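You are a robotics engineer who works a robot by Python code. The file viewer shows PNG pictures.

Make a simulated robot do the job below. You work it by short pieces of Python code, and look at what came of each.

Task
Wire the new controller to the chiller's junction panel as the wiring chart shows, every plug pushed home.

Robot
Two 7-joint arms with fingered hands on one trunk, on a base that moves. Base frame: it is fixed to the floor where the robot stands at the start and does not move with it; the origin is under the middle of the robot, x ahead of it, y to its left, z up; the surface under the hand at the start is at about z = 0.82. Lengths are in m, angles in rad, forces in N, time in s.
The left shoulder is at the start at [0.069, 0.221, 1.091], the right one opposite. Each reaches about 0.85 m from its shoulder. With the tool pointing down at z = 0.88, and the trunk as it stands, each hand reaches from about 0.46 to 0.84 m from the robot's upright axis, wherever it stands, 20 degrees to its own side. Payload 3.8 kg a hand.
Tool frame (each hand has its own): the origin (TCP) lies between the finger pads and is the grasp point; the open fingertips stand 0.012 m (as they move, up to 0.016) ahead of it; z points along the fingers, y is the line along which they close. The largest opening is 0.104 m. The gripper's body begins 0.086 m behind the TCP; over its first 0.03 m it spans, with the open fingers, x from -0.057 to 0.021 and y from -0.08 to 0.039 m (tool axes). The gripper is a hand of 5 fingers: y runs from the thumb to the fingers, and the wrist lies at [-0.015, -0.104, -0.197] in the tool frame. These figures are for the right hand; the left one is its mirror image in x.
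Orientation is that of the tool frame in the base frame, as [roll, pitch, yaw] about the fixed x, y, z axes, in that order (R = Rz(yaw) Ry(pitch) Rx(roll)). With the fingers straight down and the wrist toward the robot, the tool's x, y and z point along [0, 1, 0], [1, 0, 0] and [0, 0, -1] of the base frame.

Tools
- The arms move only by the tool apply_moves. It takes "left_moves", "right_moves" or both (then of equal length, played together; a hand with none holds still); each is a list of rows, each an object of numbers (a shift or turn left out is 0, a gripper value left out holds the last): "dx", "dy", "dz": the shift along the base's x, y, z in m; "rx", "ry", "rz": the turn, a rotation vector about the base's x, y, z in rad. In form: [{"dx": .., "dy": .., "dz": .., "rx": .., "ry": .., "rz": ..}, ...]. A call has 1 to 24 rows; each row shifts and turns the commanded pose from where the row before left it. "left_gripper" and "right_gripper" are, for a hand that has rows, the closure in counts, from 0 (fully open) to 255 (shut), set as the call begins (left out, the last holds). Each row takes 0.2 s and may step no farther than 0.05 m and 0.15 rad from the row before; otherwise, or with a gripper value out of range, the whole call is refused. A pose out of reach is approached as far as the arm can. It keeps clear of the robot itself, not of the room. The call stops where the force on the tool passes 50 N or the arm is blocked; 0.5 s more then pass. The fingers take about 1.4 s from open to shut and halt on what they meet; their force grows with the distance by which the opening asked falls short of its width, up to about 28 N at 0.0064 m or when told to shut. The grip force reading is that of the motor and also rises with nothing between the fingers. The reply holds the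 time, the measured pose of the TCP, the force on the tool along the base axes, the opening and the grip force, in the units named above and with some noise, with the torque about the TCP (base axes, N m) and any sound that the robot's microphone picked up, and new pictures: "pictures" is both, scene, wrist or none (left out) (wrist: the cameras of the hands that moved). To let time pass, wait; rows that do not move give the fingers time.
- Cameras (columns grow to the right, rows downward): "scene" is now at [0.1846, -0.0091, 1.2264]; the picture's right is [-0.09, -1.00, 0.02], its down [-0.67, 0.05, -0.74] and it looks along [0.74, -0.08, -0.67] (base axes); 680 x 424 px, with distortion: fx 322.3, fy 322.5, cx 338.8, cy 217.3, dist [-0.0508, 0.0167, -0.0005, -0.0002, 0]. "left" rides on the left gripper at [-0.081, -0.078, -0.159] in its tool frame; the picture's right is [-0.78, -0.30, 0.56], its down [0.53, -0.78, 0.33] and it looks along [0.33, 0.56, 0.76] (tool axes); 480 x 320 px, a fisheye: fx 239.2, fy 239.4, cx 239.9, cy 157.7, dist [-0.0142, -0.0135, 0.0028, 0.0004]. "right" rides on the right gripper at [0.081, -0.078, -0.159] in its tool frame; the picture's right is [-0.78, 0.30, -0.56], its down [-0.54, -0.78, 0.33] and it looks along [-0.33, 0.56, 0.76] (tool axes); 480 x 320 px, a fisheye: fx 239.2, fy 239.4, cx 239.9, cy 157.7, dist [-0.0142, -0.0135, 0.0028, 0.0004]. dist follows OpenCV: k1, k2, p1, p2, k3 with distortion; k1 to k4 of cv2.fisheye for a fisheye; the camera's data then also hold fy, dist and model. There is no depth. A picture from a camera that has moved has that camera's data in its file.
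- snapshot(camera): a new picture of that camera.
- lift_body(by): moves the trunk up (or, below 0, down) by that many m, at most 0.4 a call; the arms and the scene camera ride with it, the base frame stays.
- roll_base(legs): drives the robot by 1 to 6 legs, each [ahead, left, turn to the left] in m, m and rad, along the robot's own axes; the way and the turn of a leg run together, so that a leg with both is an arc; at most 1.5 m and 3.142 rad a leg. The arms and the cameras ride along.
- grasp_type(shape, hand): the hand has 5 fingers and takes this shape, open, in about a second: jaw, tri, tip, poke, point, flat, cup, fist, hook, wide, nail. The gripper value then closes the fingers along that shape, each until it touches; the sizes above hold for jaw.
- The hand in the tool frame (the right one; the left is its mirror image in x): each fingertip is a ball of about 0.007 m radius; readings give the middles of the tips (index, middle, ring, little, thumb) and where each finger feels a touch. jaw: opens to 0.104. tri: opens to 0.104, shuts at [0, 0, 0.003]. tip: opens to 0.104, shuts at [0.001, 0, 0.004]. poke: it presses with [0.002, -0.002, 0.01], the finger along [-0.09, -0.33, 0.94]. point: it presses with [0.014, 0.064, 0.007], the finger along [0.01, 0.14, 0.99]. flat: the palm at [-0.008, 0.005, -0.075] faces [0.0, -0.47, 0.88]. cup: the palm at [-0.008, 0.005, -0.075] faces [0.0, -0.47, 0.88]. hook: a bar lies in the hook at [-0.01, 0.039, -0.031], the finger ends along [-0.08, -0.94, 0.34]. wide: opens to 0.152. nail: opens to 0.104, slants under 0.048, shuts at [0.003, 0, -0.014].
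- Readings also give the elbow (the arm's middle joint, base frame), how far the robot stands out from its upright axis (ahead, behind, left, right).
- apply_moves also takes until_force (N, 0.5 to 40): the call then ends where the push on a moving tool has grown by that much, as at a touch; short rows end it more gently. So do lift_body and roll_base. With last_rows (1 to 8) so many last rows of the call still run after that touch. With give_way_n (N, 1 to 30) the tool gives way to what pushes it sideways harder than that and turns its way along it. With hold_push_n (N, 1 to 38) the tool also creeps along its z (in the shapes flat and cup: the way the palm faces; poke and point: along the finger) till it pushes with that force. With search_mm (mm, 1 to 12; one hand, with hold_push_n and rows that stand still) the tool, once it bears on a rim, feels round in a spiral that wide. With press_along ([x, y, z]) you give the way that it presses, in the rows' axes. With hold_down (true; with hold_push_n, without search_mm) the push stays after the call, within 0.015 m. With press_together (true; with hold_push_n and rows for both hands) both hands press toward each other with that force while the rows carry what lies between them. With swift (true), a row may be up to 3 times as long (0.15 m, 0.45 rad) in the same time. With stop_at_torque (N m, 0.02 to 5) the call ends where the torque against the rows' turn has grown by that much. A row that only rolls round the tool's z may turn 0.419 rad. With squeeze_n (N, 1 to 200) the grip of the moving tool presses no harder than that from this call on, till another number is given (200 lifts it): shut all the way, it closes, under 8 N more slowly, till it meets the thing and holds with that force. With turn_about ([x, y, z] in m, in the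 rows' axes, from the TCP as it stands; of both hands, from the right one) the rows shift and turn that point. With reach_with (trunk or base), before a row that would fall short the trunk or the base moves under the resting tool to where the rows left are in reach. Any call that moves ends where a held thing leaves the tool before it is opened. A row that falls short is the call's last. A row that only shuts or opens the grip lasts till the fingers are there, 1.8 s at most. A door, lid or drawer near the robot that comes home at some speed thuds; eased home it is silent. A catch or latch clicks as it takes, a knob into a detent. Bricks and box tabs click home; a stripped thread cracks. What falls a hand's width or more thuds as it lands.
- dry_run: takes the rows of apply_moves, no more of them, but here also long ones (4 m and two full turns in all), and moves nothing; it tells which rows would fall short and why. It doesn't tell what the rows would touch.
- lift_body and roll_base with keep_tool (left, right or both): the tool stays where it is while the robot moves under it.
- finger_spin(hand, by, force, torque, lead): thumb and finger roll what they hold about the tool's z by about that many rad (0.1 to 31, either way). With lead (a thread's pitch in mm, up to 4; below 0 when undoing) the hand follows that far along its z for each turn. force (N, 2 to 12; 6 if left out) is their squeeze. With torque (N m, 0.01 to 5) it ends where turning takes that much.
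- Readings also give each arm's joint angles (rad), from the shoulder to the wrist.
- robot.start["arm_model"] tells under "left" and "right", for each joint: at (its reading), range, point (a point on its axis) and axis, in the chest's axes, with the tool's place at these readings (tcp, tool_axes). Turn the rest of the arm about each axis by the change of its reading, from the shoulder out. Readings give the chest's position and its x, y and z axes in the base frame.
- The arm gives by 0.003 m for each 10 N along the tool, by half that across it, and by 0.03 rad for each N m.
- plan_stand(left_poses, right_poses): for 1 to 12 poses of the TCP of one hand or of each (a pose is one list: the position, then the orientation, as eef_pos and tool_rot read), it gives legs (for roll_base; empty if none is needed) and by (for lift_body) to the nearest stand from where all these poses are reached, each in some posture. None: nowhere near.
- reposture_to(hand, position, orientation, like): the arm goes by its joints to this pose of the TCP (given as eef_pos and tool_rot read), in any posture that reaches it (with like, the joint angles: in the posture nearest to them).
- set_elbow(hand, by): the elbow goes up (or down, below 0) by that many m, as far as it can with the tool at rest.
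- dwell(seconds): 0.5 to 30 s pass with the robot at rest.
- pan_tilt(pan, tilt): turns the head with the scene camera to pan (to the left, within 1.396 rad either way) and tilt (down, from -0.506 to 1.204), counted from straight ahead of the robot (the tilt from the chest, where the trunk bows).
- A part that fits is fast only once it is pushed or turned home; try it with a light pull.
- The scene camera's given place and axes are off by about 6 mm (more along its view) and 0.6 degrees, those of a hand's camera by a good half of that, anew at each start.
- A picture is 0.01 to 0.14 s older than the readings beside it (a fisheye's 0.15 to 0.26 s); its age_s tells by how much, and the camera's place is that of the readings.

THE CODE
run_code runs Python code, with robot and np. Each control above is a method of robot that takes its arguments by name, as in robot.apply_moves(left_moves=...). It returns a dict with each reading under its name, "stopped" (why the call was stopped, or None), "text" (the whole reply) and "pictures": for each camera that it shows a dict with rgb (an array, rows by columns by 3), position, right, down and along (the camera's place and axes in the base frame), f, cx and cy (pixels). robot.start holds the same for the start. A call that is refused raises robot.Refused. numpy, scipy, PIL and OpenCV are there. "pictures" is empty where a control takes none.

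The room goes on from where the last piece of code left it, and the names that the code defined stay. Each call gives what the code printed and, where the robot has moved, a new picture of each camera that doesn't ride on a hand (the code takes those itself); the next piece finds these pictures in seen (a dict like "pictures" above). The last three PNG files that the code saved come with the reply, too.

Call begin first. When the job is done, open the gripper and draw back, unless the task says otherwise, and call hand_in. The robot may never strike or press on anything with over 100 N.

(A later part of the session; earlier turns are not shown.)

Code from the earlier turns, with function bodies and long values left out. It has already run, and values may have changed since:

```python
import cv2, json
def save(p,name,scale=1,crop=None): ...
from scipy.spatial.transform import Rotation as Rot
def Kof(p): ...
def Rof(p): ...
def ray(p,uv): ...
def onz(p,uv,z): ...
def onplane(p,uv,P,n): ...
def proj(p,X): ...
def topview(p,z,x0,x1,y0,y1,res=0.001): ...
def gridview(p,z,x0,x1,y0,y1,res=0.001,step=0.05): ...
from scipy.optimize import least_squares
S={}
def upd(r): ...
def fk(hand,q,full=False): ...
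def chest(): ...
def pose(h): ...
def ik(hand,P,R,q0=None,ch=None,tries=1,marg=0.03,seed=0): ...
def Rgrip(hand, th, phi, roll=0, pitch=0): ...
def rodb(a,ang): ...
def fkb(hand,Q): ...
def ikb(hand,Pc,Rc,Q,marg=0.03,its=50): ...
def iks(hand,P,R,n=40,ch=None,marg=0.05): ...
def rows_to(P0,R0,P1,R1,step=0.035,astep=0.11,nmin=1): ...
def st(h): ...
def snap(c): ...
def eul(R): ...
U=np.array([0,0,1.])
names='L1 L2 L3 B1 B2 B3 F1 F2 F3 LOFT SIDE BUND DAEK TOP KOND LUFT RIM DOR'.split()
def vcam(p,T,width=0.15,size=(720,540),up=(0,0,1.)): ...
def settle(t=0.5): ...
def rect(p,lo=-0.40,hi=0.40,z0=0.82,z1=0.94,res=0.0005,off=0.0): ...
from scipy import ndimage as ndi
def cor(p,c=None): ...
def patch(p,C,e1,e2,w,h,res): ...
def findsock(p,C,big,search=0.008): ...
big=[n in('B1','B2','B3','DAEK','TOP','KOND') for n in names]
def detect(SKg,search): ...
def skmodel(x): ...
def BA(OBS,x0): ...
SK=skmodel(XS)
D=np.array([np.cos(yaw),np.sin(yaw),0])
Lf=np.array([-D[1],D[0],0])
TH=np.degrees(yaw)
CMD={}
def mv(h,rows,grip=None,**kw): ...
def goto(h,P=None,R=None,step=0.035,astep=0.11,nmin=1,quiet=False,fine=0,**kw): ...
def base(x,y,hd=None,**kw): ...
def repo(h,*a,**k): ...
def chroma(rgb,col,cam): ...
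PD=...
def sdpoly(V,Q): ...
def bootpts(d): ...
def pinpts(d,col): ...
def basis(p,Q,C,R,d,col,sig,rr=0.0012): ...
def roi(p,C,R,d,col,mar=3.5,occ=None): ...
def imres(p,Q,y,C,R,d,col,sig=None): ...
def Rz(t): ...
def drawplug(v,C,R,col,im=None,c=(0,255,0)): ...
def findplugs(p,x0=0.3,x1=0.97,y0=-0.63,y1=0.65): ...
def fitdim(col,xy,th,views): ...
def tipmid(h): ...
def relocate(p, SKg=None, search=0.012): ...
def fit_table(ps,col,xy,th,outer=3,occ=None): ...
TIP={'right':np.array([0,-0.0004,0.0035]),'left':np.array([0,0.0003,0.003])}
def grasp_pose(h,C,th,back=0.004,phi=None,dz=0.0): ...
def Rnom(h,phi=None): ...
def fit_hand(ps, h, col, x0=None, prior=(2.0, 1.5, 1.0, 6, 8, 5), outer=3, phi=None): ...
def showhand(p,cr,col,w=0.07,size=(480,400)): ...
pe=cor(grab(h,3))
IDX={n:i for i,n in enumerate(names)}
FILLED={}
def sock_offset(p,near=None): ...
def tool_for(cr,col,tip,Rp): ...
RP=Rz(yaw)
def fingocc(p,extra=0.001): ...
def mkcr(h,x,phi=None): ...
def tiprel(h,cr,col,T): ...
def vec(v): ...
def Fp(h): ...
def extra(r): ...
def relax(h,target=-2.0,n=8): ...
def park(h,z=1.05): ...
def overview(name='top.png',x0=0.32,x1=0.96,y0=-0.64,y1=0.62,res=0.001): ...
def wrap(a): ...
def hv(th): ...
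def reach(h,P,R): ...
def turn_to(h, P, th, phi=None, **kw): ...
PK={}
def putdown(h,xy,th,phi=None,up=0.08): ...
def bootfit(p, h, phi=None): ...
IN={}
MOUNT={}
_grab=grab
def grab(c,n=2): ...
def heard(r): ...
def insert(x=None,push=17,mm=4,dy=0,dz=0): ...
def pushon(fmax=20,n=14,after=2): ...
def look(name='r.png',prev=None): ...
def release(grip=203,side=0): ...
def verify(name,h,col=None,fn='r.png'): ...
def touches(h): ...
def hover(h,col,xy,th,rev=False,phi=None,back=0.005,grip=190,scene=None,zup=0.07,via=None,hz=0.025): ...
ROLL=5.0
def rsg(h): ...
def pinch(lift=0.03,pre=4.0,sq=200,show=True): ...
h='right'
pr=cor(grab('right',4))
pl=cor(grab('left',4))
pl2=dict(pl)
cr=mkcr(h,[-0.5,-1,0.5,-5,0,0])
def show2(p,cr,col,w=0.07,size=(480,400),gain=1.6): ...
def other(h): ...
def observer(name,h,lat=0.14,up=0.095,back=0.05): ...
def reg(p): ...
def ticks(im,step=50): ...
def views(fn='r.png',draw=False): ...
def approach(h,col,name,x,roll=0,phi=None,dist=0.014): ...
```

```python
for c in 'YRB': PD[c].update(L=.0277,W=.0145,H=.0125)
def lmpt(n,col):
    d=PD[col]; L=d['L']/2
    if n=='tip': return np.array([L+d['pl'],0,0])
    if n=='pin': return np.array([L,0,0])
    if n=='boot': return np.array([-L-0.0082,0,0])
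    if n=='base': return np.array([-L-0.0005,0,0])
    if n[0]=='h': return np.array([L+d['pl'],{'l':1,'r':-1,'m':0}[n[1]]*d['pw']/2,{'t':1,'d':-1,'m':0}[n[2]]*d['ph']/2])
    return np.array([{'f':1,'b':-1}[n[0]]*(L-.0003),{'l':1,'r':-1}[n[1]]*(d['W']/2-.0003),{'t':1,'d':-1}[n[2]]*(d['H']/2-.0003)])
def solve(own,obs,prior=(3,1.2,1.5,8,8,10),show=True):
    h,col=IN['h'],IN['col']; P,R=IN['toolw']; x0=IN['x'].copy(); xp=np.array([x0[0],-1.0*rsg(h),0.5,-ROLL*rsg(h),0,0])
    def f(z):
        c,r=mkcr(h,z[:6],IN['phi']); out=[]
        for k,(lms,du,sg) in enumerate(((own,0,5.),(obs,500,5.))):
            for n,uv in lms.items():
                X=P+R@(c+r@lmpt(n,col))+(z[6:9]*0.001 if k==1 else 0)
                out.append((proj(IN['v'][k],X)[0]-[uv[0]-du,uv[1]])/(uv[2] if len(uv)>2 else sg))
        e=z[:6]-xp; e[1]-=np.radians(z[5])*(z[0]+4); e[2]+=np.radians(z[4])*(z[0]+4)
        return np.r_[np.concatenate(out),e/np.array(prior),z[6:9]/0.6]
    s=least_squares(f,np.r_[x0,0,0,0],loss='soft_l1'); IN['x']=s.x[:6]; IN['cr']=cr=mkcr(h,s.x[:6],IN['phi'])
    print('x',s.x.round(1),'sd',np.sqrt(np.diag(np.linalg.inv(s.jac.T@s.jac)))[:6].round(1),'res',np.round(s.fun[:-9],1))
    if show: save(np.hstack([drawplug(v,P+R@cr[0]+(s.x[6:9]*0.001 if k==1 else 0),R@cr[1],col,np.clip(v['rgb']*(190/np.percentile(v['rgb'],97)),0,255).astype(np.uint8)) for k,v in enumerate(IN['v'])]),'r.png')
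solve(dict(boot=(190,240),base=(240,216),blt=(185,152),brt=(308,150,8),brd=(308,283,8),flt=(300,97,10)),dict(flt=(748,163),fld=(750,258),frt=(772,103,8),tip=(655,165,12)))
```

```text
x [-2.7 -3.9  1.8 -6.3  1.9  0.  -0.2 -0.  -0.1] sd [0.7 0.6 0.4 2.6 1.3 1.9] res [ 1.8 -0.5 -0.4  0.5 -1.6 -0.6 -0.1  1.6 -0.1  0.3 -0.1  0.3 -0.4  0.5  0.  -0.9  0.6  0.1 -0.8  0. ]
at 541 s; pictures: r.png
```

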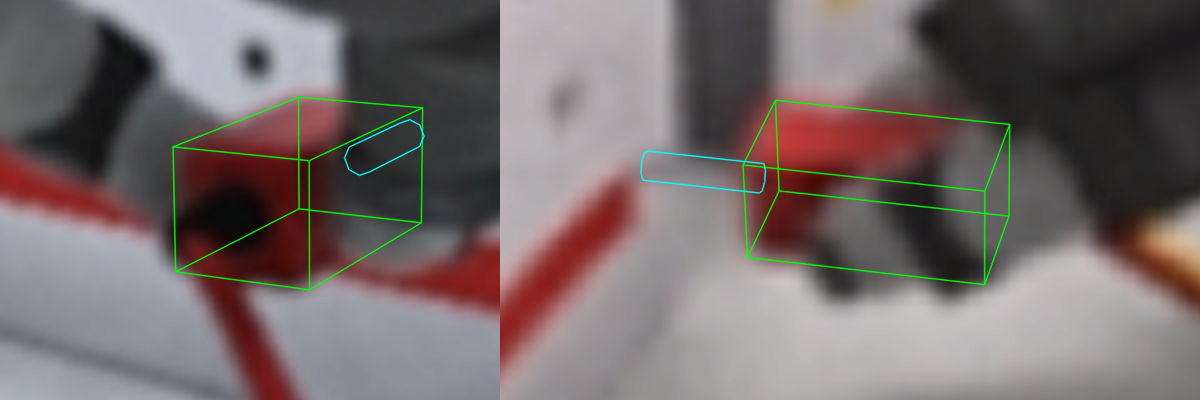

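```python
def tr(): return tiprel(IN['h'],IN['cr'],IN['col'],IN['T'])
def meanF(h):
    r=upd(robot.dwell(seconds=0.5)); return RP.T@np.array(r[h+'_mean force'])
def poke(dy,dz,fmax=3.0,deep=6.0,start=-3.5):
    h,col,T,cr=IN['h'],IN['col'],IN['T'],IN['cr']
    t=tr()
    if t[0]>start+1.5: mv(h,[vec(D*(start-t[0])*0.001/2)]*2)
    P,R=tool_for(cr,col,T+(D*start+Lf*dy+U*dz)*.001,IN['Rp']); goto(h,P,R,step=0.004,fine=2,quiet=True)
    F0=meanF(h); path=[]
    for k in range(12):
        t=tr(); lat=np.clip([0,dy-t[1],dz-t[2]],-1,1)*(0.5 if t[0]<-1 else 0)
        mv(h,[vec(RP@(np.array([0.75,0,0])+lat/2)*0.001)]*2); F=meanF(h)-F0; t=tr(); path.append(np.r_[t,F])
        if F[0]<-fmax or t[0]>deep: break
    path=np.array(path); c=path[np.argmax(path[:,3]<-1.0)] if (path[:,3]<-1.0).any() else path[-1]
    ok=t[0]>deep-0.5
    print('poke',(dy,dz),'contact',c[:3].round(1),'end',t.round(1),'F',F.round(1),'IN' if ok else '')
    return ok
PAT=[(0,0),(1.7,0),(-1.7,0),(0,1.7),(0,-1.7),(1.7,1.7),(-1.7,1.7),(1.7,-1.7),(-1.7,-1.7),(3.4,0),(-3.4,0),(0,3.4),(0,-3.4)]
def hunt(n=5,c=(0,0),k0=0,**kw):
    for dy,dz in PAT[k0:n]:
        if poke(c[0]+dy,c[1]+dz,**kw): return True
        if S[IN['h']+'_finger_gap']<0.002: print('lost'); return False
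    return False
IN['x'][5]=-3; IN['x'][1]=-3.6; IN['cr']=mkcr('right',IN['x'])
ok=hunt(3); views(draw=True)
```

```text
poke (0, 0) contact [ 0.8 -0.3 -0.6] end [ 0.5 -0.6 -0.8] F [-3.3 -0.6 -0.1] 
poke (1.7, 0) contact [2.8 3.4 0. ] end [ 2.3  2.8 -0.1] F [-5.4 -0.5  0.4] 
poke (-1.7, 0) contact [ 2.3 -2.2  0.1] end [ 2.4 -0.6  1.8] F [-3.5  0.8  0.5] 
own off [-0.9 -0.5  0.1] 4 0.1 obs off [-1.7  1.1  1.4] 7 0.07
at 576 s; pictures: scene, r.png
```

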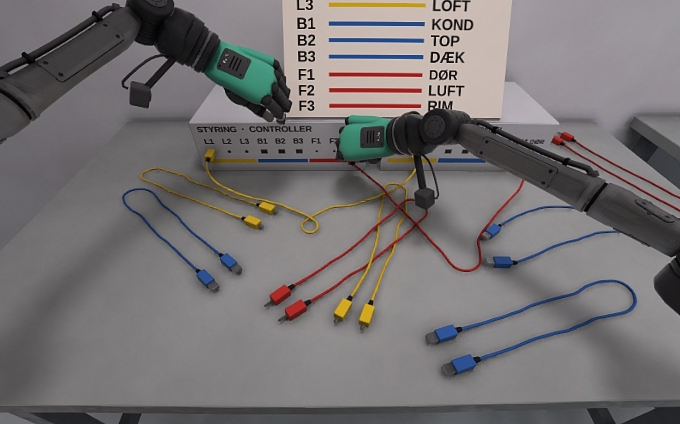

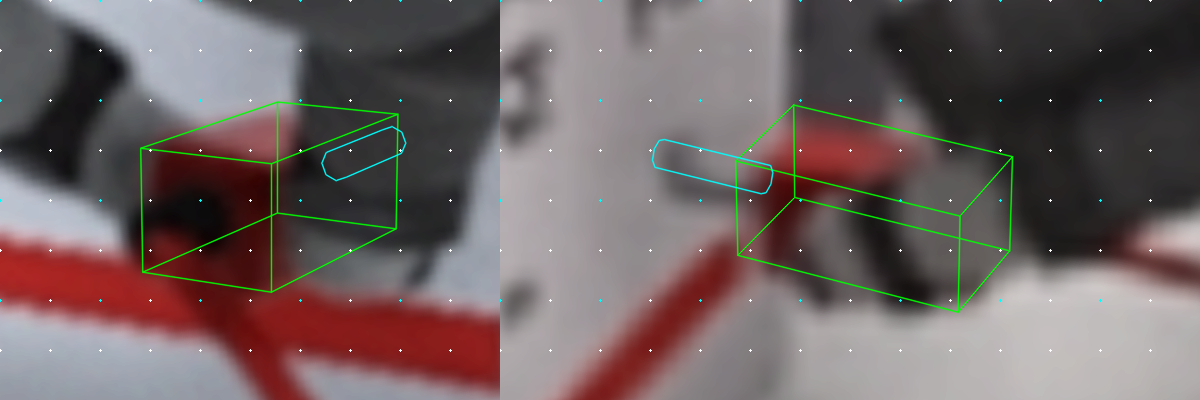

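```python
h='right'; mv(h,[vec(-D*0.005)]*6); settle()
for rep,(stp,nrow) in enumerate(((0.002,1),(0.002,1),(0.001,2))):
    out=[]
    for k in range(10):
        mv(h,[vec(D*stp)]*nrow); a=tr(); settle(); out.append(np.r_[a[1:],tr()])
    print(np.array(out).T.round(1)); print(S['right_joint angles'],S['chest position'])
    mv(h,[vec(-D*0.005)]*4); settle()
```

```text
[[  0.3  -1.6  -0.6   0.1  -0.5  -0.4  -0.8   0.2  -0.7  -0.8]
 [ -0.8  -0.4   0.1  -0.1  -1.2   0.9  -0.4  -0.3   1.   -0.5]
 [-26.2 -23.5 -21.4 -19.4 -15.9 -14.9 -12.7 -11.5  -9.1  -7.2]
 [  0.4  -1.2  -0.5   0.1  -0.5  -0.3  -0.5   0.4  -0.8  -0.7]
 [ -0.9  -0.4  -0.1   0.5  -0.7   0.9  -0.3  -0.4   1.   -0.5]]
[1.461, 0.552, -1.328, 1.332, 1.581, -0.525, -1.312] [0.0904, 0.1187, 1.0976]
[[ -2.2  -1.9  -0.8  -1.4  -2.   -2.2  -2.3  -0.2  -0.5  -1.1]
 [  0.4  -1.3  -0.4   0.5  -0.2  -0.6  -0.6  -1.8  -0.8  -1.5]
 [-25.4 -24.1 -20.9 -19.  -16.5 -14.5 -14.  -11.9 -10.   -6.4]
 [ -2.1  -2.   -1.   -1.3  -1.8  -2.1  -2.2  -0.1  -0.6  -1. ]
 [  0.4  -0.7  -0.4   0.4  -0.3  -0.1  -0.7  -1.6  -1.2  -1.2]]
[1.452, 0.548, -1.318, 1.33, 1.574, -0.531, -1.314] [0.0905, 0.1187, 1.0976]
[[ -1.8  -0.9  -1.2   1.    0.1  -0.2  -0.   -0.1   0.5   0.2]
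 [  0.4  -0.7  -0.3   0.7   0.4   1.   -0.8  -0.8   0.3   0.1]
 [-24.8 -23.2 -21.1 -19.9 -17.8 -15.  -12.2 -11.5  -9.7  -7.6]
 [ -1.9  -1.2  -1.    0.9   0.1  -0.2  -0.   -0.3   0.    0.2]
 [  0.2  -0.5  -0.1   0.8   0.    1.2  -0.4  -0.4   0.1   0.2]]
[1.466, 0.555, -1.333, 1.342, 1.578, -0.524, -1.302] [0.091, 0.1176, 1.0964]
at 617 s; pictures: scene
```

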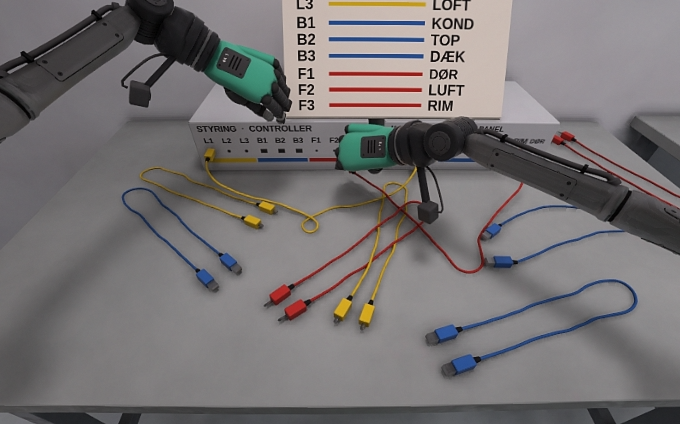

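```python
def withpose(p,P,R):
    q=dict(p); m=MOUNT[p['cam']]; q['position']=P+R@m[0]; q['right'],q['down'],q['along']=(R@m[1]).T; q['tool']=(P,R); return q
out=[]
for k in range(9):
    mv(h,[vec(D*0.002)]); settle(); p=grab(h,2)
    out.append(np.r_[RP.T@sock_offset(cor(p))[0],RP.T@sock_offset(cor(withpose(p,*pose(h))))[0],RP.T@sock_offset(cor(withpose(p,*CMD[h])))[0]]*1000)
out=np.array(out); print(out.round(1)); print(out.std(0).round(2))
```

```text
[[-0.6  0.3 -0.8 -0.1 -0.3 -0.2  2.6 -1.7  3.6]
 [-0.1 -0.8 -0.9  0.2 -1.2 -0.6  1.4 -1.5  3.3]
 [-0.4  0.3  1.3 -0.3 -0.1 -0.1  2.3 -1.6  2.6]
 [-1.6  0.6 -1.  -0.5 -0.4  0.4  2.6 -2.3  3.2]
 [-1.7  0.8  0.5  0.3 -0.9 -0.4  2.4 -1.7  3.6]
 [-1.   0.1 -1.2 -0.2 -0.5 -0.6  2.  -1.8  3. ]
 [-0.1 -0.8 -1.2 -0.3 -0.5 -0.2  1.9 -1.9  3.2]
 [-0.2 -0.7 -0.8 -1.3  0.5  0.3  1.6 -1.6  3.7]
 [-0.7 -0.1 -1.9  0.3 -0.6  0.6  1.8 -1.5  3.8]]
[0.58 0.58 0.91 0.45 0.43 0.4  0.41 0.24 0.35]
at 626 s; pictures: scene
```

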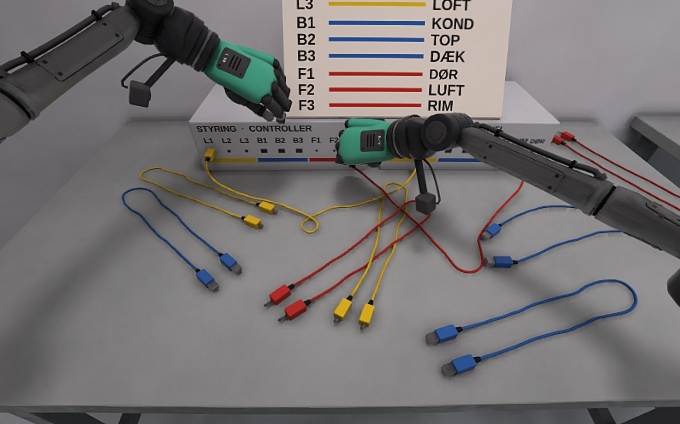

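```python
def reg(p):
    # camera pose against the sockets (6 numbers with priors); p is a corrected picture
    ob=[]
    for j in range(18):
        if names[j] in FILLED or np.linalg.norm(SK[j]-p['position'])>0.42: continue
        o=findsock(p,SK[j],big[j],0.004)
        if o is not None: ob.append((j,o[0]))
    if not ob: return p,(np.zeros(3),[],0),np.eye(3)
    js=[j for j,_ in ob]; uv=np.array([o for _,o in ob]); P0=p['tool'][0]
    def mk(z):
        q=dict(p); dR=Rot.from_rotvec(z[3:]*0.001).as_matrix()
        q['position']=P0+dR@(p['position']-P0)+z[:3]*0.001; q['right'],q['down'],q['along']=(dR@Rof(p)).T; q['tool']=(P0+z[:3]*0.001,dR@p['tool'][1]); return q
    f=lambda z:np.r_[(proj(mk(z),SK[js])-uv).ravel()/0.15,z[:3]/1.2,z[3:]/3.]
    s=least_squares(f,np.zeros(6),loss='soft_l1')
    return mk(s.x),(s.x[:3]*0.001,[names[j] for j in js],np.sqrt(np.mean(s.fun[:-6]**2))*0.15),None
def grab(c,n=2):
    p=_grab(c,n)
    if c!='scene':
        R=Rof(p)@MOUNT[c][1].T; P=p['position']-R@MOUNT[c][0]; P1,R1=pose(c)
        if np.linalg.norm(P-P1)<0.004: P=0.35*P+0.65*P1; R=Rot.from_matrix([R,R1,R1]).mean().as_matrix()
        p=withpose(p,P,R)
    return p
def views(fn='r.png',draw=False,setcmd=True):
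    h,col,j=IN['h'],IN['col'],IDX[IN['name']]; settle()
    p2,o1,_=reg(cor(grab(h,4))); q2,o2,_=reg(cor(grab(other(h),4)))
    P,R=IN['toolw']=p2['tool']; IN['T']=SK[j]; cr=IN['cr']; C=P+R@cr[0]
    if setcmd: CMD[h]=(P.copy(),R.copy())
    print('own',(o1[0]*1e3).round(1),o1[1],round(o1[2],2),'obs',(o2[0]*1e3).round(1),len(o2[1]),round(o2[2],2),'tip',tc().round(1))
    IN['v']=[vcam(p2,C-D*0.005,0.05,(500,400)),vcam(q2,C+D*0.006,0.07,(700,400))]; IN['pq']=(p2,q2)
    ims=[]
    for v in IN['v']:
        im=np.clip(v['rgb']*(200/np.percentile(v['rgb'],97)),0,255).astype(np.uint8)
        if draw: drawplug(v,C,R@cr[1],col,im)
        ims.append(ticks(im))
    save(np.hstack(ims),fn)
def tc():
    h,cr,d=IN['h'],IN['cr'],PD[IN['col']]; P,R=CMD[h]
    return RP.T@(P+R@(cr[0]+cr[1][:,0]*(d['L']/2+d['pl']))-IN['T'])*1000
mv(h,[vec(D*0.002),{}]); views()
```

```text
own [0.4 0.4 1. ] ['L2', 'L3', 'B1', 'B2'] 0.05 obs [ 0.7 -1.5 -1.1] 8 0.06 tip [-8.3  0.1 -0.2]
at 627 s; pictures: scene, r.png
```

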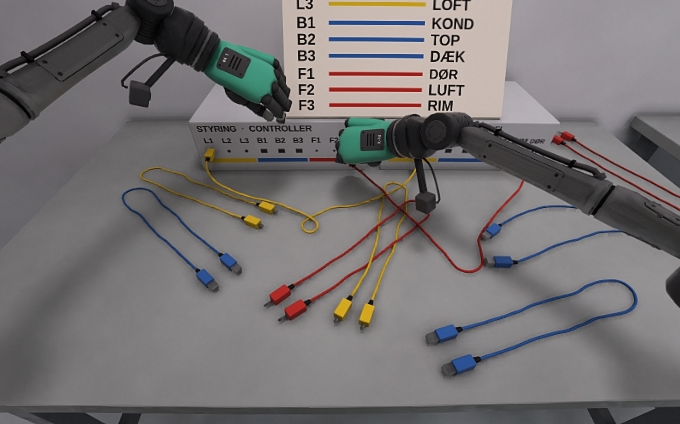

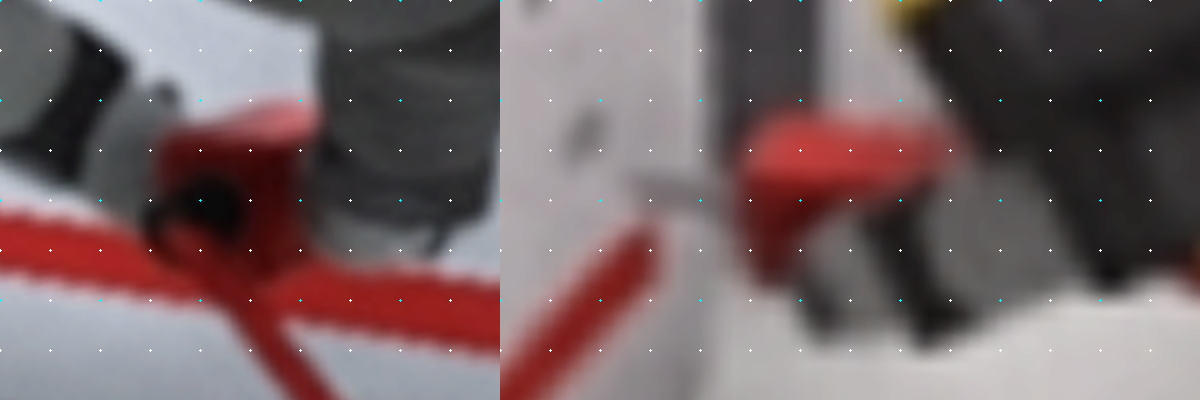

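```python
def aim(depth=-3.5,dy=0,dz=0,maxrot=None):
    h=IN['h']; P,R=tool_for(IN['cr'],IN['col'],IN['T']+(D*depth+Lf*dy+U*dz)*.001,IN['Rp'])
    return goto(h,P,R,step=0.003,astep=0.03,quiet=True)
solve(dict(boot=(170,232),base=(213,207),blt=(158,142,7),brt=(283,148,8),brd=(280,282,8),flt=(288,100,12)),dict(flt=(738,180),fld=(750,290),frt=(770,112,8),tip=(626,181,3)),show=False)
print(tc()); aim(-3.0); views(draw=True)
```

```text
x [-1.6 -2.1  1.8 -5.   4.4  4.1 -0.1  0.  -0. ] sd [0.7 0.5 0.5 2.3 1.1 2.1] res [ 1.6 -0.9 -0.4  0.9 -1.2  0.1 -0.   1.  -0.  -0.5 -2.8  0.2 -0.4  0.1 -1.8 -1.   1.4  0.4  0.4  0.2]
[-7.5874  5.1764 -0.8697]
own [-0.1 -0.3  0.3] ['L2', 'L3', 'B1', 'B2', 'B3', 'LOFT'] 0.04 obs [ 0.6 -1.5 -1.1] 7 0.04 tip [-3.4 -0.3  1.1]
at 629 s; pictures: scene, r.png
```

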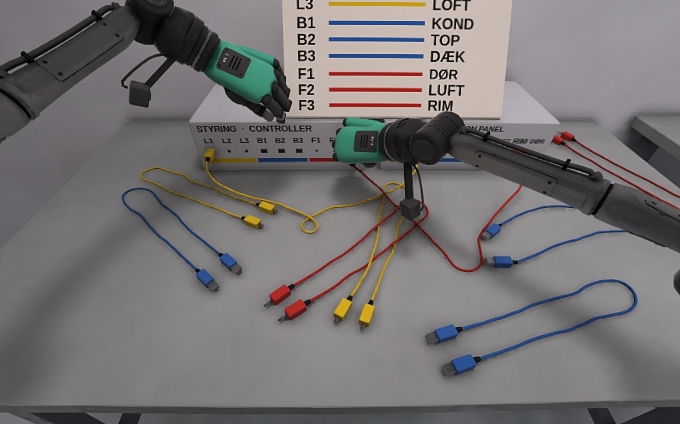

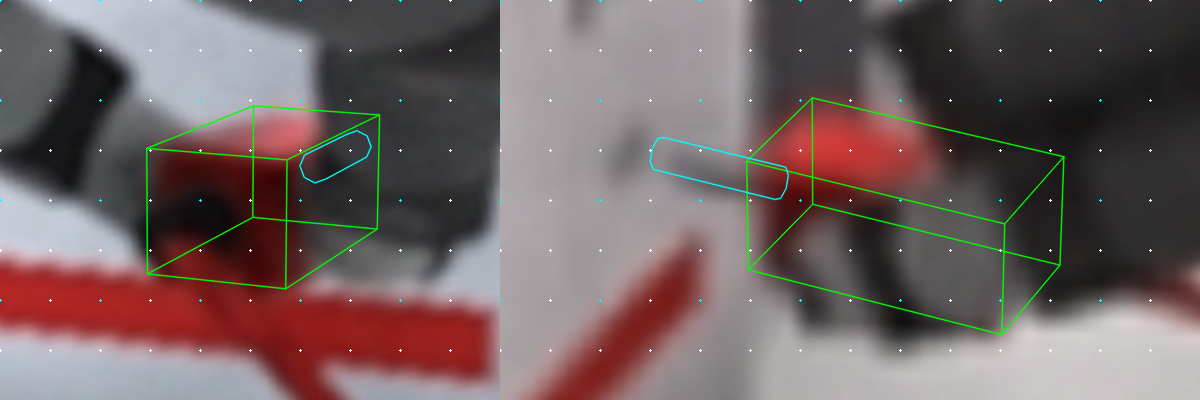

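```python
def creep(fmax=1.2,deep=6.0,stp=0.5,F0=None):
    h=IN['h']; F0=IN['F0']=meanF(h) if F0 is None else F0; log=[]
    for k in range(40):
        mv(h,[vec(D*stp*0.001)]); F=meanF(h)-F0; t=tc(); log.append('%.1f:%.1f'%(t[0],-F[0]))
        if F[0]<-fmax or t[0]>deep: break
    print('creep',' '.join(log[-8:]),'tip',t.round(1),'F',F.round(1)); return t[0]>deep
def sideview(fn='r.png'):
    h,j=IN['h'],IDX[IN['name']]; q2,o2,_=reg(cor(grab(other(h),8))); v=vcam(q2,SK[j]-D*0.008,0.04,(640,480)); IN['sv']=v
    g=v['rgb'].astype(float); lo,hi=np.percentile(g,[2,98]); im=np.clip((g-lo)/(hi-lo)*255,0,255).astype(np.uint8); im2=im.copy()
    for a in range(-4,5,2):
        for b in range(-4,5,2):
            u=proj(v,SK[j]+(Lf*a+U*b)*.001)[0]; cv2.circle(im2,(int(u[0]),int(u[1])),2,(0,255,0) if a==b==0 else ((255,255,0) if a>0 else (0,255,255)),-1)
    u=proj(v,[SK[j],SK[j]-D*0.014]).astype(int); cv2.line(im2,tuple(u[0].tolist()),tuple(u[1].tolist()),(0,255,0),1)
    save(np.hstack([im,im2]),fn)
IN['x']=np.array([-2.5,-2.2,1.8,-5,4.5,-1]); IN['cr']=mkcr('right',IN['x']); aim(-3.5); print(creep()); sideview()
```

```text
creep -2.5:0.3 -2.0:0.4 -1.5:0.4 -1.0:0.2 -0.5:0.9 0.0:0.4 0.5:0.7 1.0:1.7 tip [1. 0. 0.] F [-1.7  0.1 -0.2]
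False
at 640 s; pictures: scene, r.png
```

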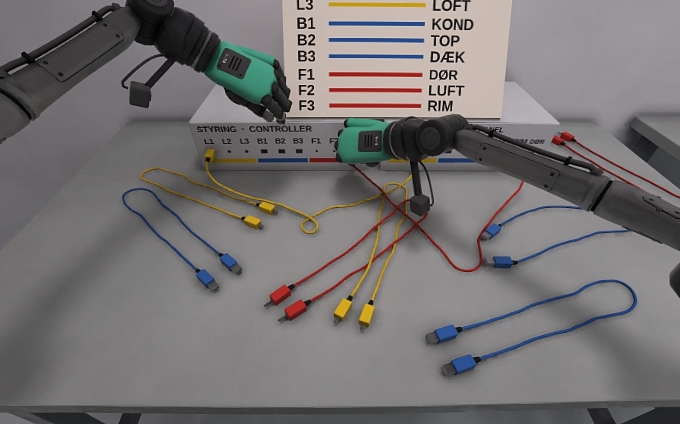

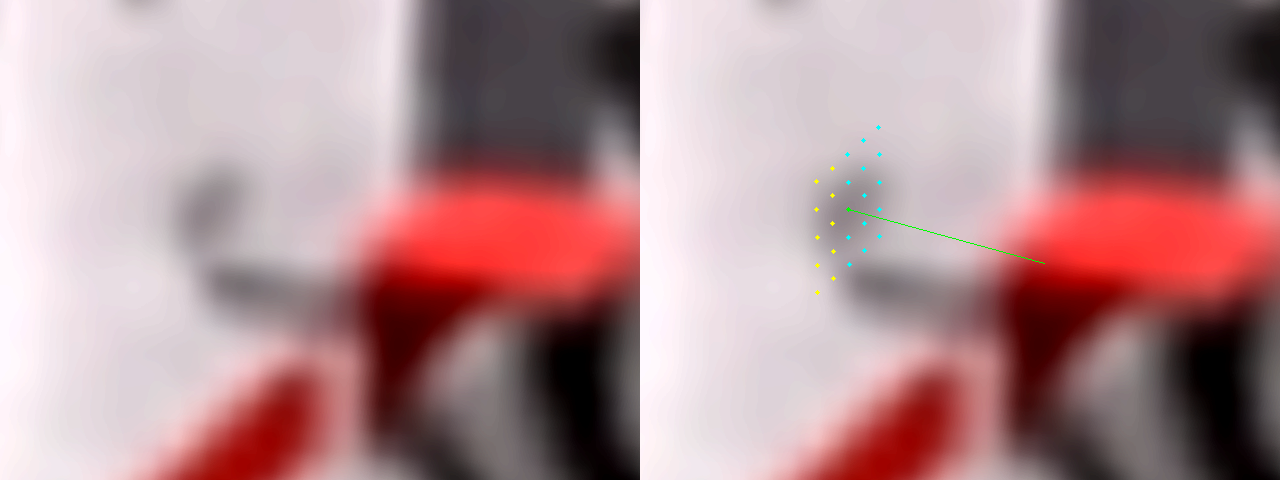

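```python
pq0=IN['pq']; v0=IN['v']; cr0=IN['cr']
print(touches(h)); mv(h,[vec(-D*0.002)]*2+[{}]); views(draw=True); print(touches(h)); st(h)
p=IN['pq'][0]
def toolview(p,w=0.045,size=(450,400)):
    P,R=p['tool']; v=vcam(p,P+R@mkcr(p['cam'],np.zeros(6))[0]-R@Rnom(p['cam'])[:,0]*0.006,w,size,up=R@Rnom(p['cam'])[:,2])
    return ticks(np.clip(v['rgb']*(200/np.percentile(v['rgb'],97)),0,255).astype(np.uint8))
save(np.hstack([toolview(q) for q in (PK['pc'],pq0[0],p)]),'r2.png')
```

```text
['right_touch: [[0.0013, 0.0064, 0.0036], -, -, -, [0.0005, -0.0081, 0.0032]]']
own [0.3 0.2 0.2] ['L2', 'L3', 'B1', 'B2'] 0.02 obs [ 0.7 -1.5 -1. ] 7 0.04 tip [-1.6  0.6 -0.9]
['right_touch: [[0.0008, 0.0064, 0.0037], -, -, -, [-0.0015, -0.0079, 0.0027]]']
right [0.7704 0.0549 0.872 ] q [ 1.51  0.56 -1.42  1.35  1.5  -0.44 -1.2 ] F [-0.3, 0.5, 0.1] gap 0.0088 gf 12.9 elbow [0.3579, -0.2515, 1.0198]
at 642 s; pictures: scene, r.png, r2.png
```

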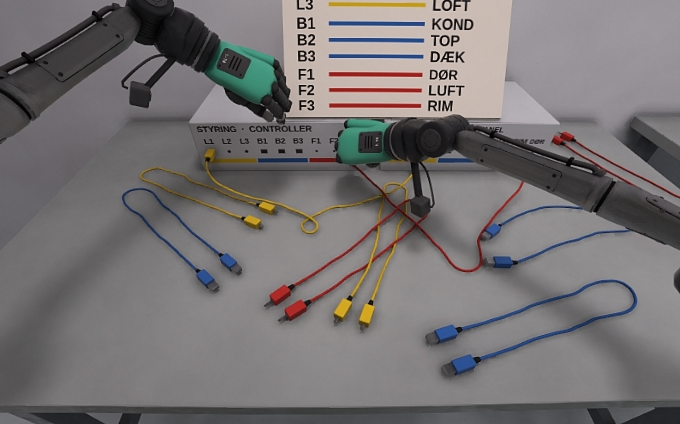

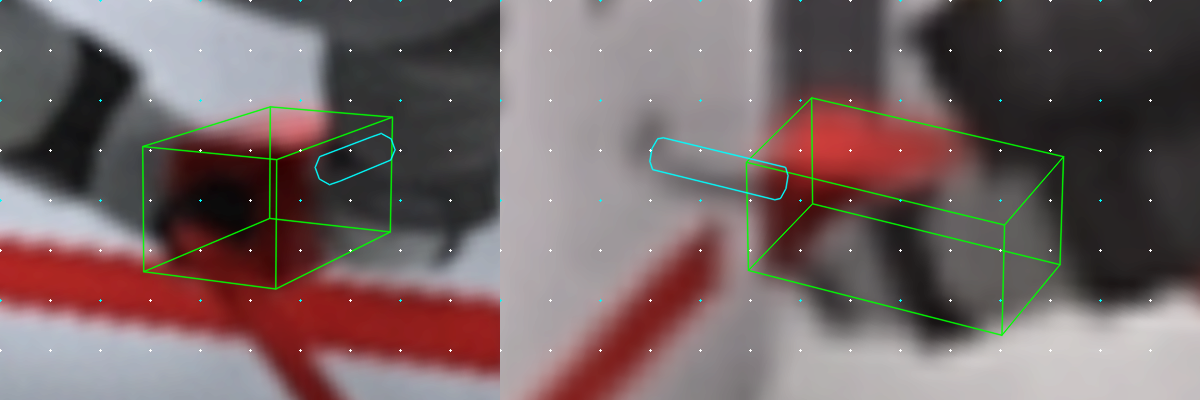

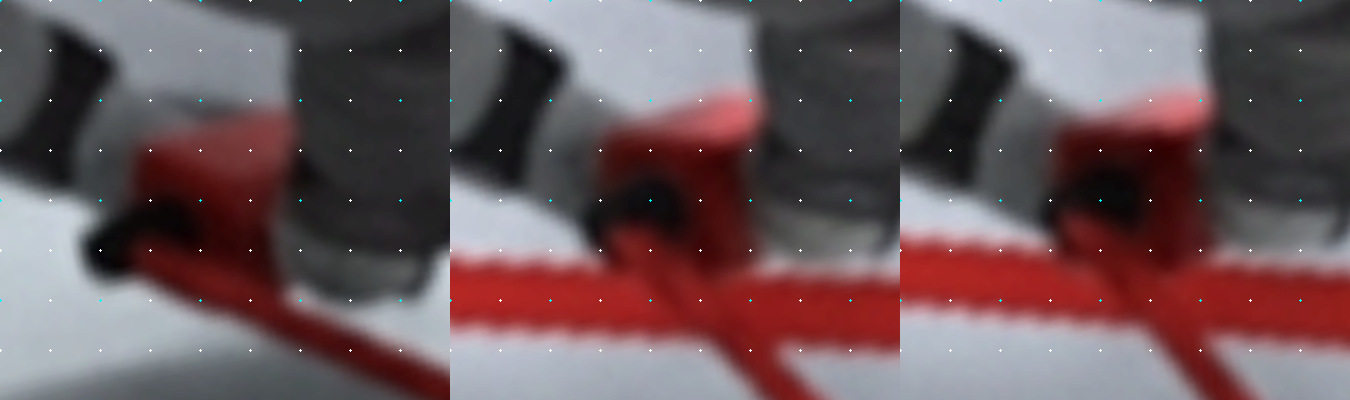

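```python
qs=[pe,PK['pb'],PK['pc'],pr,pq0[0],p]
for q in qs:
    P,R=q['tool']; print(proj(q,P).round(1),q['tips'][[0,4]].ravel()*1000)
save(np.hstack([cv2.resize(np.clip(q['rgb'][190:260,200:270]*(200/np.percentile(q['rgb'][190:260,200:270],97)),0,255).astype(np.uint8),None,fx=4,fy=4,interpolation=cv2.INTER_CUBIC) for q in qs]),'r.png')
```

```text
[[230.  194.8]] [  1.4  10.9   3.8  -2.2 -13.3   1.8]
[[231.2 195. ]] [  2.2   9.    4.1  -3.8 -12.2   2.3]
[[231.2 195. ]] [  0.8  10.1   3.2   3.1 -13.5   3.2]
[[231.2 195. ]] [  0.8  10.1   3.2   0.5 -12.9   3.2]
[[231.2 195. ]] [  1.    9.3   4.4  -1.2 -12.7   3.1]
[[231.2 195. ]] [  0.9   9.8   4.1  -2.1 -12.7   3. ]
at 642 s; pictures: r.png
```

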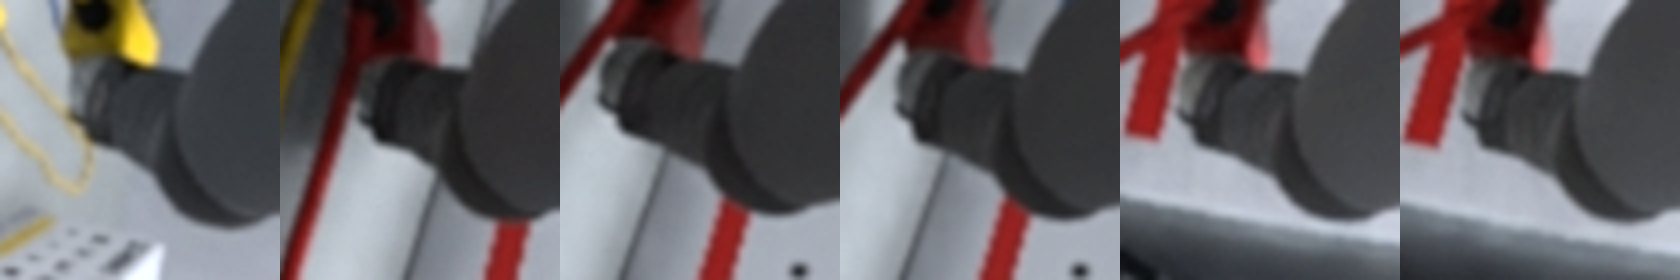

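```python
mv(h,[vec(-D*0.003)]*2); qs=[]; out=[]
for k in range(16):
    r=settle(0.5); t=np.array(S['right_fingertips']); out.append(np.r_[S['clock'],t[0]*1e3,t[4]*1e3,S['right_finger_force']]); qs.append(grab(h,1))
print(np.array(out).T.round(1))
save(np.vstack([np.hstack([cv2.resize(np.clip(q['rgb'][175:225,205:255]*2.2,0,255).astype(np.uint8),None,fx=3,fy=3,interpolation=cv2.INTER_CUBIC) for q in qs[i:i+8]]) for i in(0,8)]),'r.png')
```

```text
[[643.6 644.1 644.6 645.1 645.7 646.2 646.7 647.2 647.7 648.2 648.7 649.2 649.7 650.2 650.8 651.3]
 [  0.9   0.9   0.9   0.9   0.9   0.9   0.9   0.9   0.9   0.9   0.9   0.9   0.9   2.    2.    1.5]
 [  9.8   9.8   9.8   9.8   9.8   9.8   9.8   9.8   9.8   9.8   9.8   9.8   9.8   9.9   9.9   9.9]
 [  4.1   4.1   4.1   4.1   4.1   4.1   4.1   4.1   4.1   4.1   4.1   4.1   4.1   3.6   3.6   3.2]
 [ -2.1  -2.1  -2.1  -2.1  -2.1  -2.1  -2.1  -2.1  -2.1  -2.1  -2.1  -2.1  -2.1  -2.1  -2.1  -1.6]
 [-12.7 -12.7 -12.7 -12.7 -12.7 -12.7 -12.7 -12.7 -12.7 -12.7 -12.7 -12.7 -12.7 -12.7 -12.7 -13.1]
 [  3.    3.    3.    3.    3.    3.    3.    3.    3.    3.    3.    3.    3.    3.    3.    2.6]
 [ 13.   12.3  12.3  13.3  12.2  12.4  12.5  12.8  13.2  12.9  12.3  12.5  12.2  12.4  13.   12.2]]
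at 651 s; pictures: scene, r.png
```

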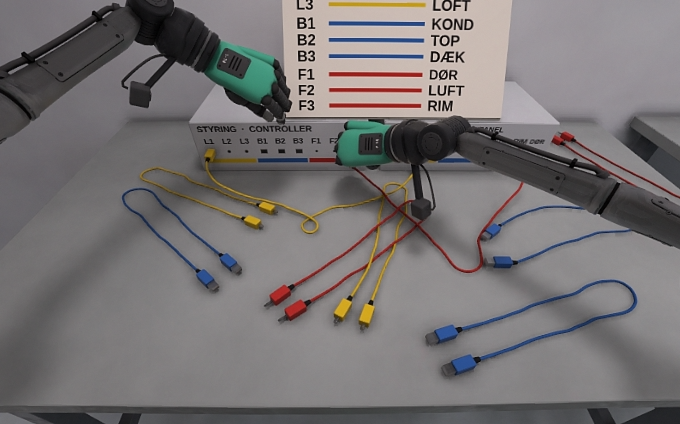

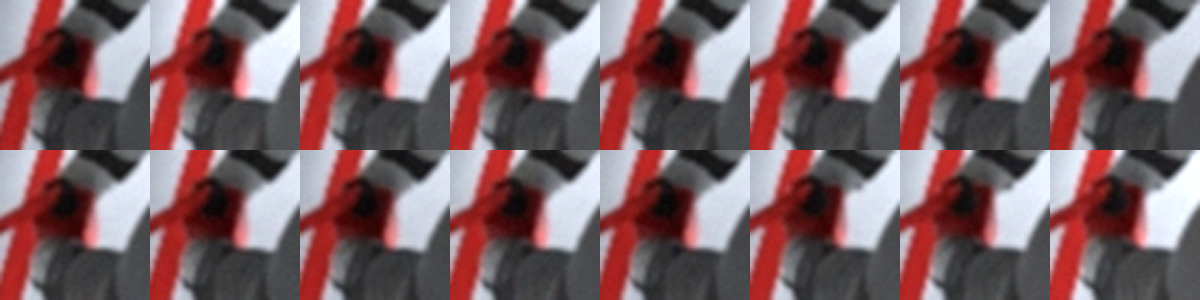

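```python
def pinview(n=6):
    h,j,d=IN['h'],IDX[IN['name']],PD[IN['col']]; q2,o2,_=reg(cor(grab(other(h),n))); t=tc()
    C=SK[j]+Lf*t[1]*.001-D*0.010; res=0.0001; im,X,ok=patch(q2,C,-D*rsg(h),-U,0.018,0.011,res)
    g=im.mean(2); al=(X[0]-SK[j])@D*1000; zz=(X[:,0]-SK[j])@U*1000
    m=(al<t[0]-2.5)&(al>t[0]-d['pl']*1000*0.55); pr_=g[:,m].mean(1); bg=ndi.grey_closing(pr_,size=90 if IN['col']=='R' else 130)
    dk=bg-pr_; dk[np.abs(zz)>7]=0; w=np.clip(dk-0.5*dk.max(),0,None); z=(w*zz).sum()/max(w.sum(),1e-6)
    lo,hi=np.percentile(g,[2,98]); o=np.clip((im-lo)/(hi-lo)*255,0,255).astype(np.uint8).copy()
    for zv in (-4,-2,0,2,4):
        v=int(np.argmin(np.abs(zz-zv)))
        for a in range(0,-24,-4): cv2.circle(o,(int(np.argmin(np.abs(al-a))),v),1 if zv else 2,(0,255,0) if zv==0 else (0,200,255),-1)
    cv2.drawMarker(o,(int(np.argmin(np.abs(al-t[0]))),int(np.argmin(np.abs(zz-z)))),(255,255,0),cv2.MARKER_CROSS,12,1)
    e=q2['position']-SK[j]; IN['slope']=(e@U)/(e@Lf)
    return z,dk.max(),o
IN['x']=np.array([-2.5,-2.2,1.8,-5,6.5,0]); IN['cr']=mkcr('right',IN['x']); aim(-4); settle()
z,c,im=pinview(); print(z,c,IN['slope'],tc()); save(im,'r.png',1.5)
```

```text
-0.6602140727428513 30.038483 0.659604717066218 [-4.  0.  0.]
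at 653 s; pictures: scene, r.png
```

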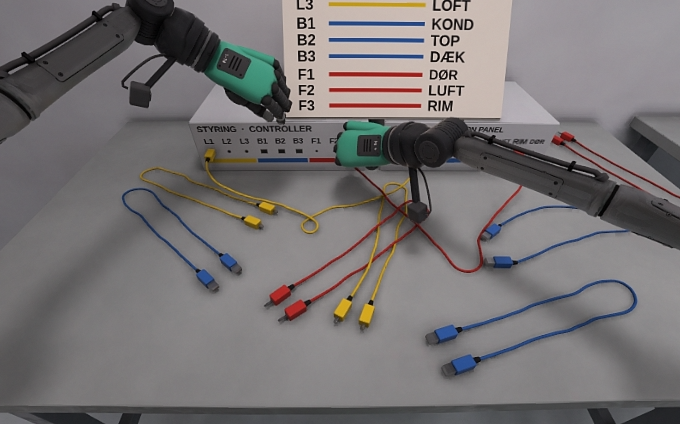

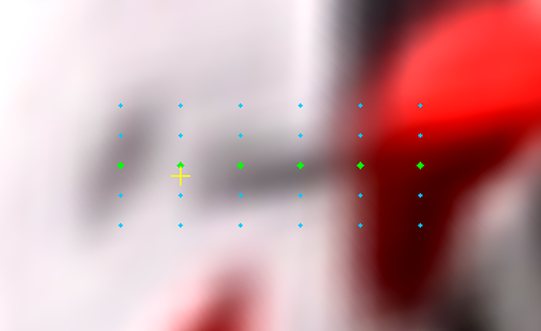

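```python
def hunt(ys=(0,-1.8,1.8),bias=-0.3,fmax=1.8,deep=6.0):
    h=IN['h']; ims=[]; ok=False
    for dy in ys:
        dz=IN.get('dz',0); aim(-4,dy,dz); settle(); z,c,im=pinview(); 
        if c>8 and abs(z-bias)<6: dz=dz-(z-bias)
        IN['dz']=dz; aim(-2.5,dy,dz); print('try',dy,'pin z',round(z,1),'contrast',round(c),'dz',round(dz,1),end=' ')
        ok=creep(fmax,deep,0.75); ims+=[im,pinview(3)[2]]
        if ok or S[h+'_finger_gap']<0.002: break
    save(np.vstack([np.hstack(ims[0::2]),np.hstack(ims[1::2])]),'r.png'); return ok
IN['dz']=0; print(hunt())
```

```text
try 0 pin z -0.7 contrast 31 dz 0.4 creep -1.0:-0.1 -0.3:0.2 0.5:0.6 1.3:0.2 2.0:0.2 2.8:0.2 3.5:1.0 4.3:1.8 tip [4.3 0.  0.4] F [-1.8 -0.4  0.7]
try -1.8 pin z -0.9 contrast 27 dz 1.0 creep -1.0:0.2 -0.2:0.2 0.5:0.1 1.3:-0.0 2.0:-0.3 2.8:0.4 3.5:1.0 4.3:1.8 tip [ 4.3 -1.8  1. ] F [-1.8  0.3 -0.3]
try 1.8 pin z -0.7 contrast 28 dz 1.4 creep -1.7:-0.2 -1.0:0.3 -0.2:-0.0 0.5:-0.1 1.3:0.3 2.0:0.1 2.8:2.8 tip [2.8 1.8 1.4] F [-2.8 -0.8  0.8]
False
at 684 s; pictures: scene, r.png
```

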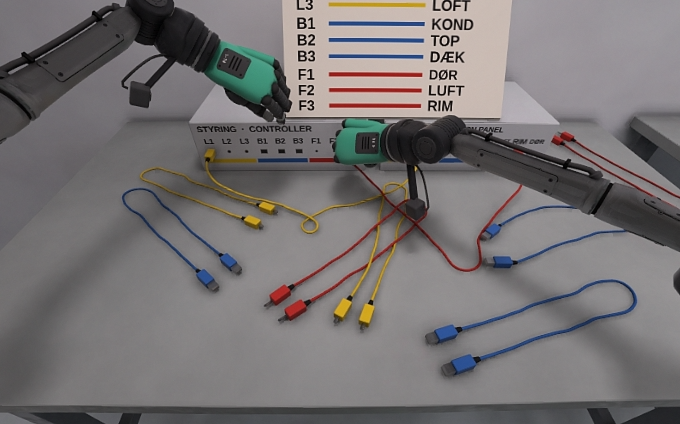

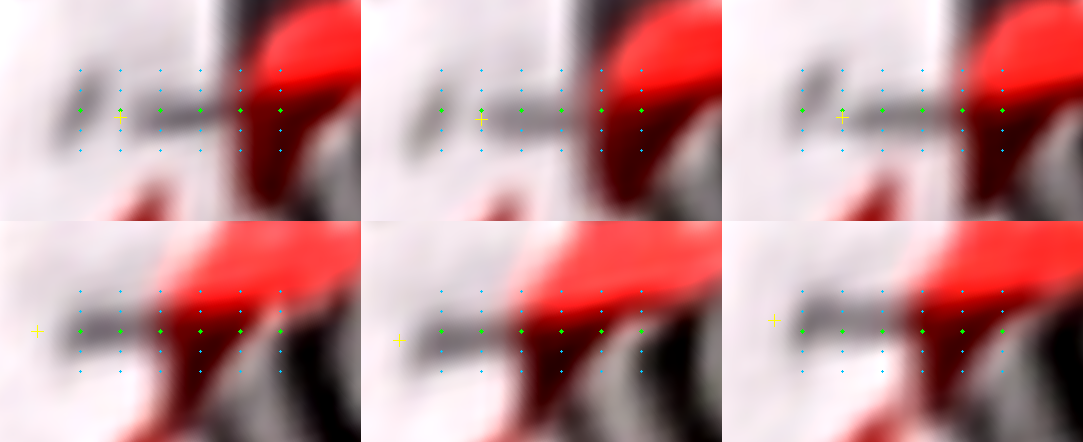

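```python
def pushon(fmax=19,n=22,after=2,stp=1.0):
    h=IN['h']; sn=False; log=[]
    for k in range(n):
        F=Fp(h); lat=np.clip(np.array([0,F[1],F[2]])*0.00008,-0.0003,0.0003)
        r=mv(h,[vec(D*stp*0.001+RP@lat),{},{}]); hd=heard(r); log.append('%.0f:%.0f%s'%(tc()[0],-Fp(h)[0],str(hd) if hd else ''))
        if sn: after-=1
        sn=sn or 'snap' in r['text'] or 'click' in r['text']
        if r['stopped'] or Fp(h)[0]<-fmax or after<=0 or S[h+'_finger_gap']<0.002: break
    print('push',' '.join(log),'cmd',tc().round(1),'meas',tr().round(1),Fp(h),S[h+'_finger_gap'],S[h+'_finger_force']); return sn
aim(2.0,-0.3,0.9); print(pushon(7)); a=pinview(3)[2]; save(a,'r.png',1.3)
```

```text
push 3:-1 4:0 5:1 6:2 7:3 8:3 9:4 10:4 11:3 12:4 13:5 14:7 15:8 cmd [15.  -0.4  0.7] meas [ 9.6 -0.8  0.2] [-8.3 -1.  -0.3] 0.0065 27.4
False
at 695 s; pictures: scene, r.png
```

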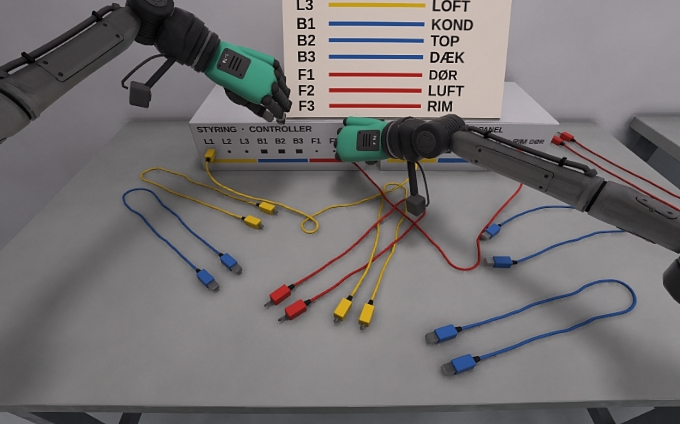

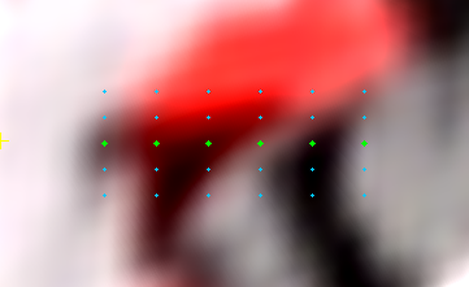

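```python
print(pushon(19)); a=pinview(3)[2]; views(draw=True,setcmd=False)
```

```text
push 16:8 17:10 18:10 19:12 20:9['heard: snap'] 21:9 22:10 cmd [22.  -0.9  0.7] meas [15.7 -1.   1.7] [-10.4  -0.9   0.2] 0.0066 27.6
True
code72:6: RuntimeWarning: Mean of empty slice.
  m=(al<t[0]-2.5)&(al>t[0]-d['pl']*1000*0.55); pr_=g[:,m].mean(1); bg=ndi.grey_closing(pr_,size=90 if IN['col']=='R' else 130)
numpy/_core/_methods.py:136: RuntimeWarning: invalid value encountered in divide
  ret = um.true_divide(
own [ 0.2  1.1 -0.6] ['L2', 'L3', 'B1', 'B2', 'B3'] 0.04 obs [ 1.1  0.4 -0. ] 5 0.01 tip [22.  -0.9  0.7]
at 700 s; pictures: scene, r.png
```

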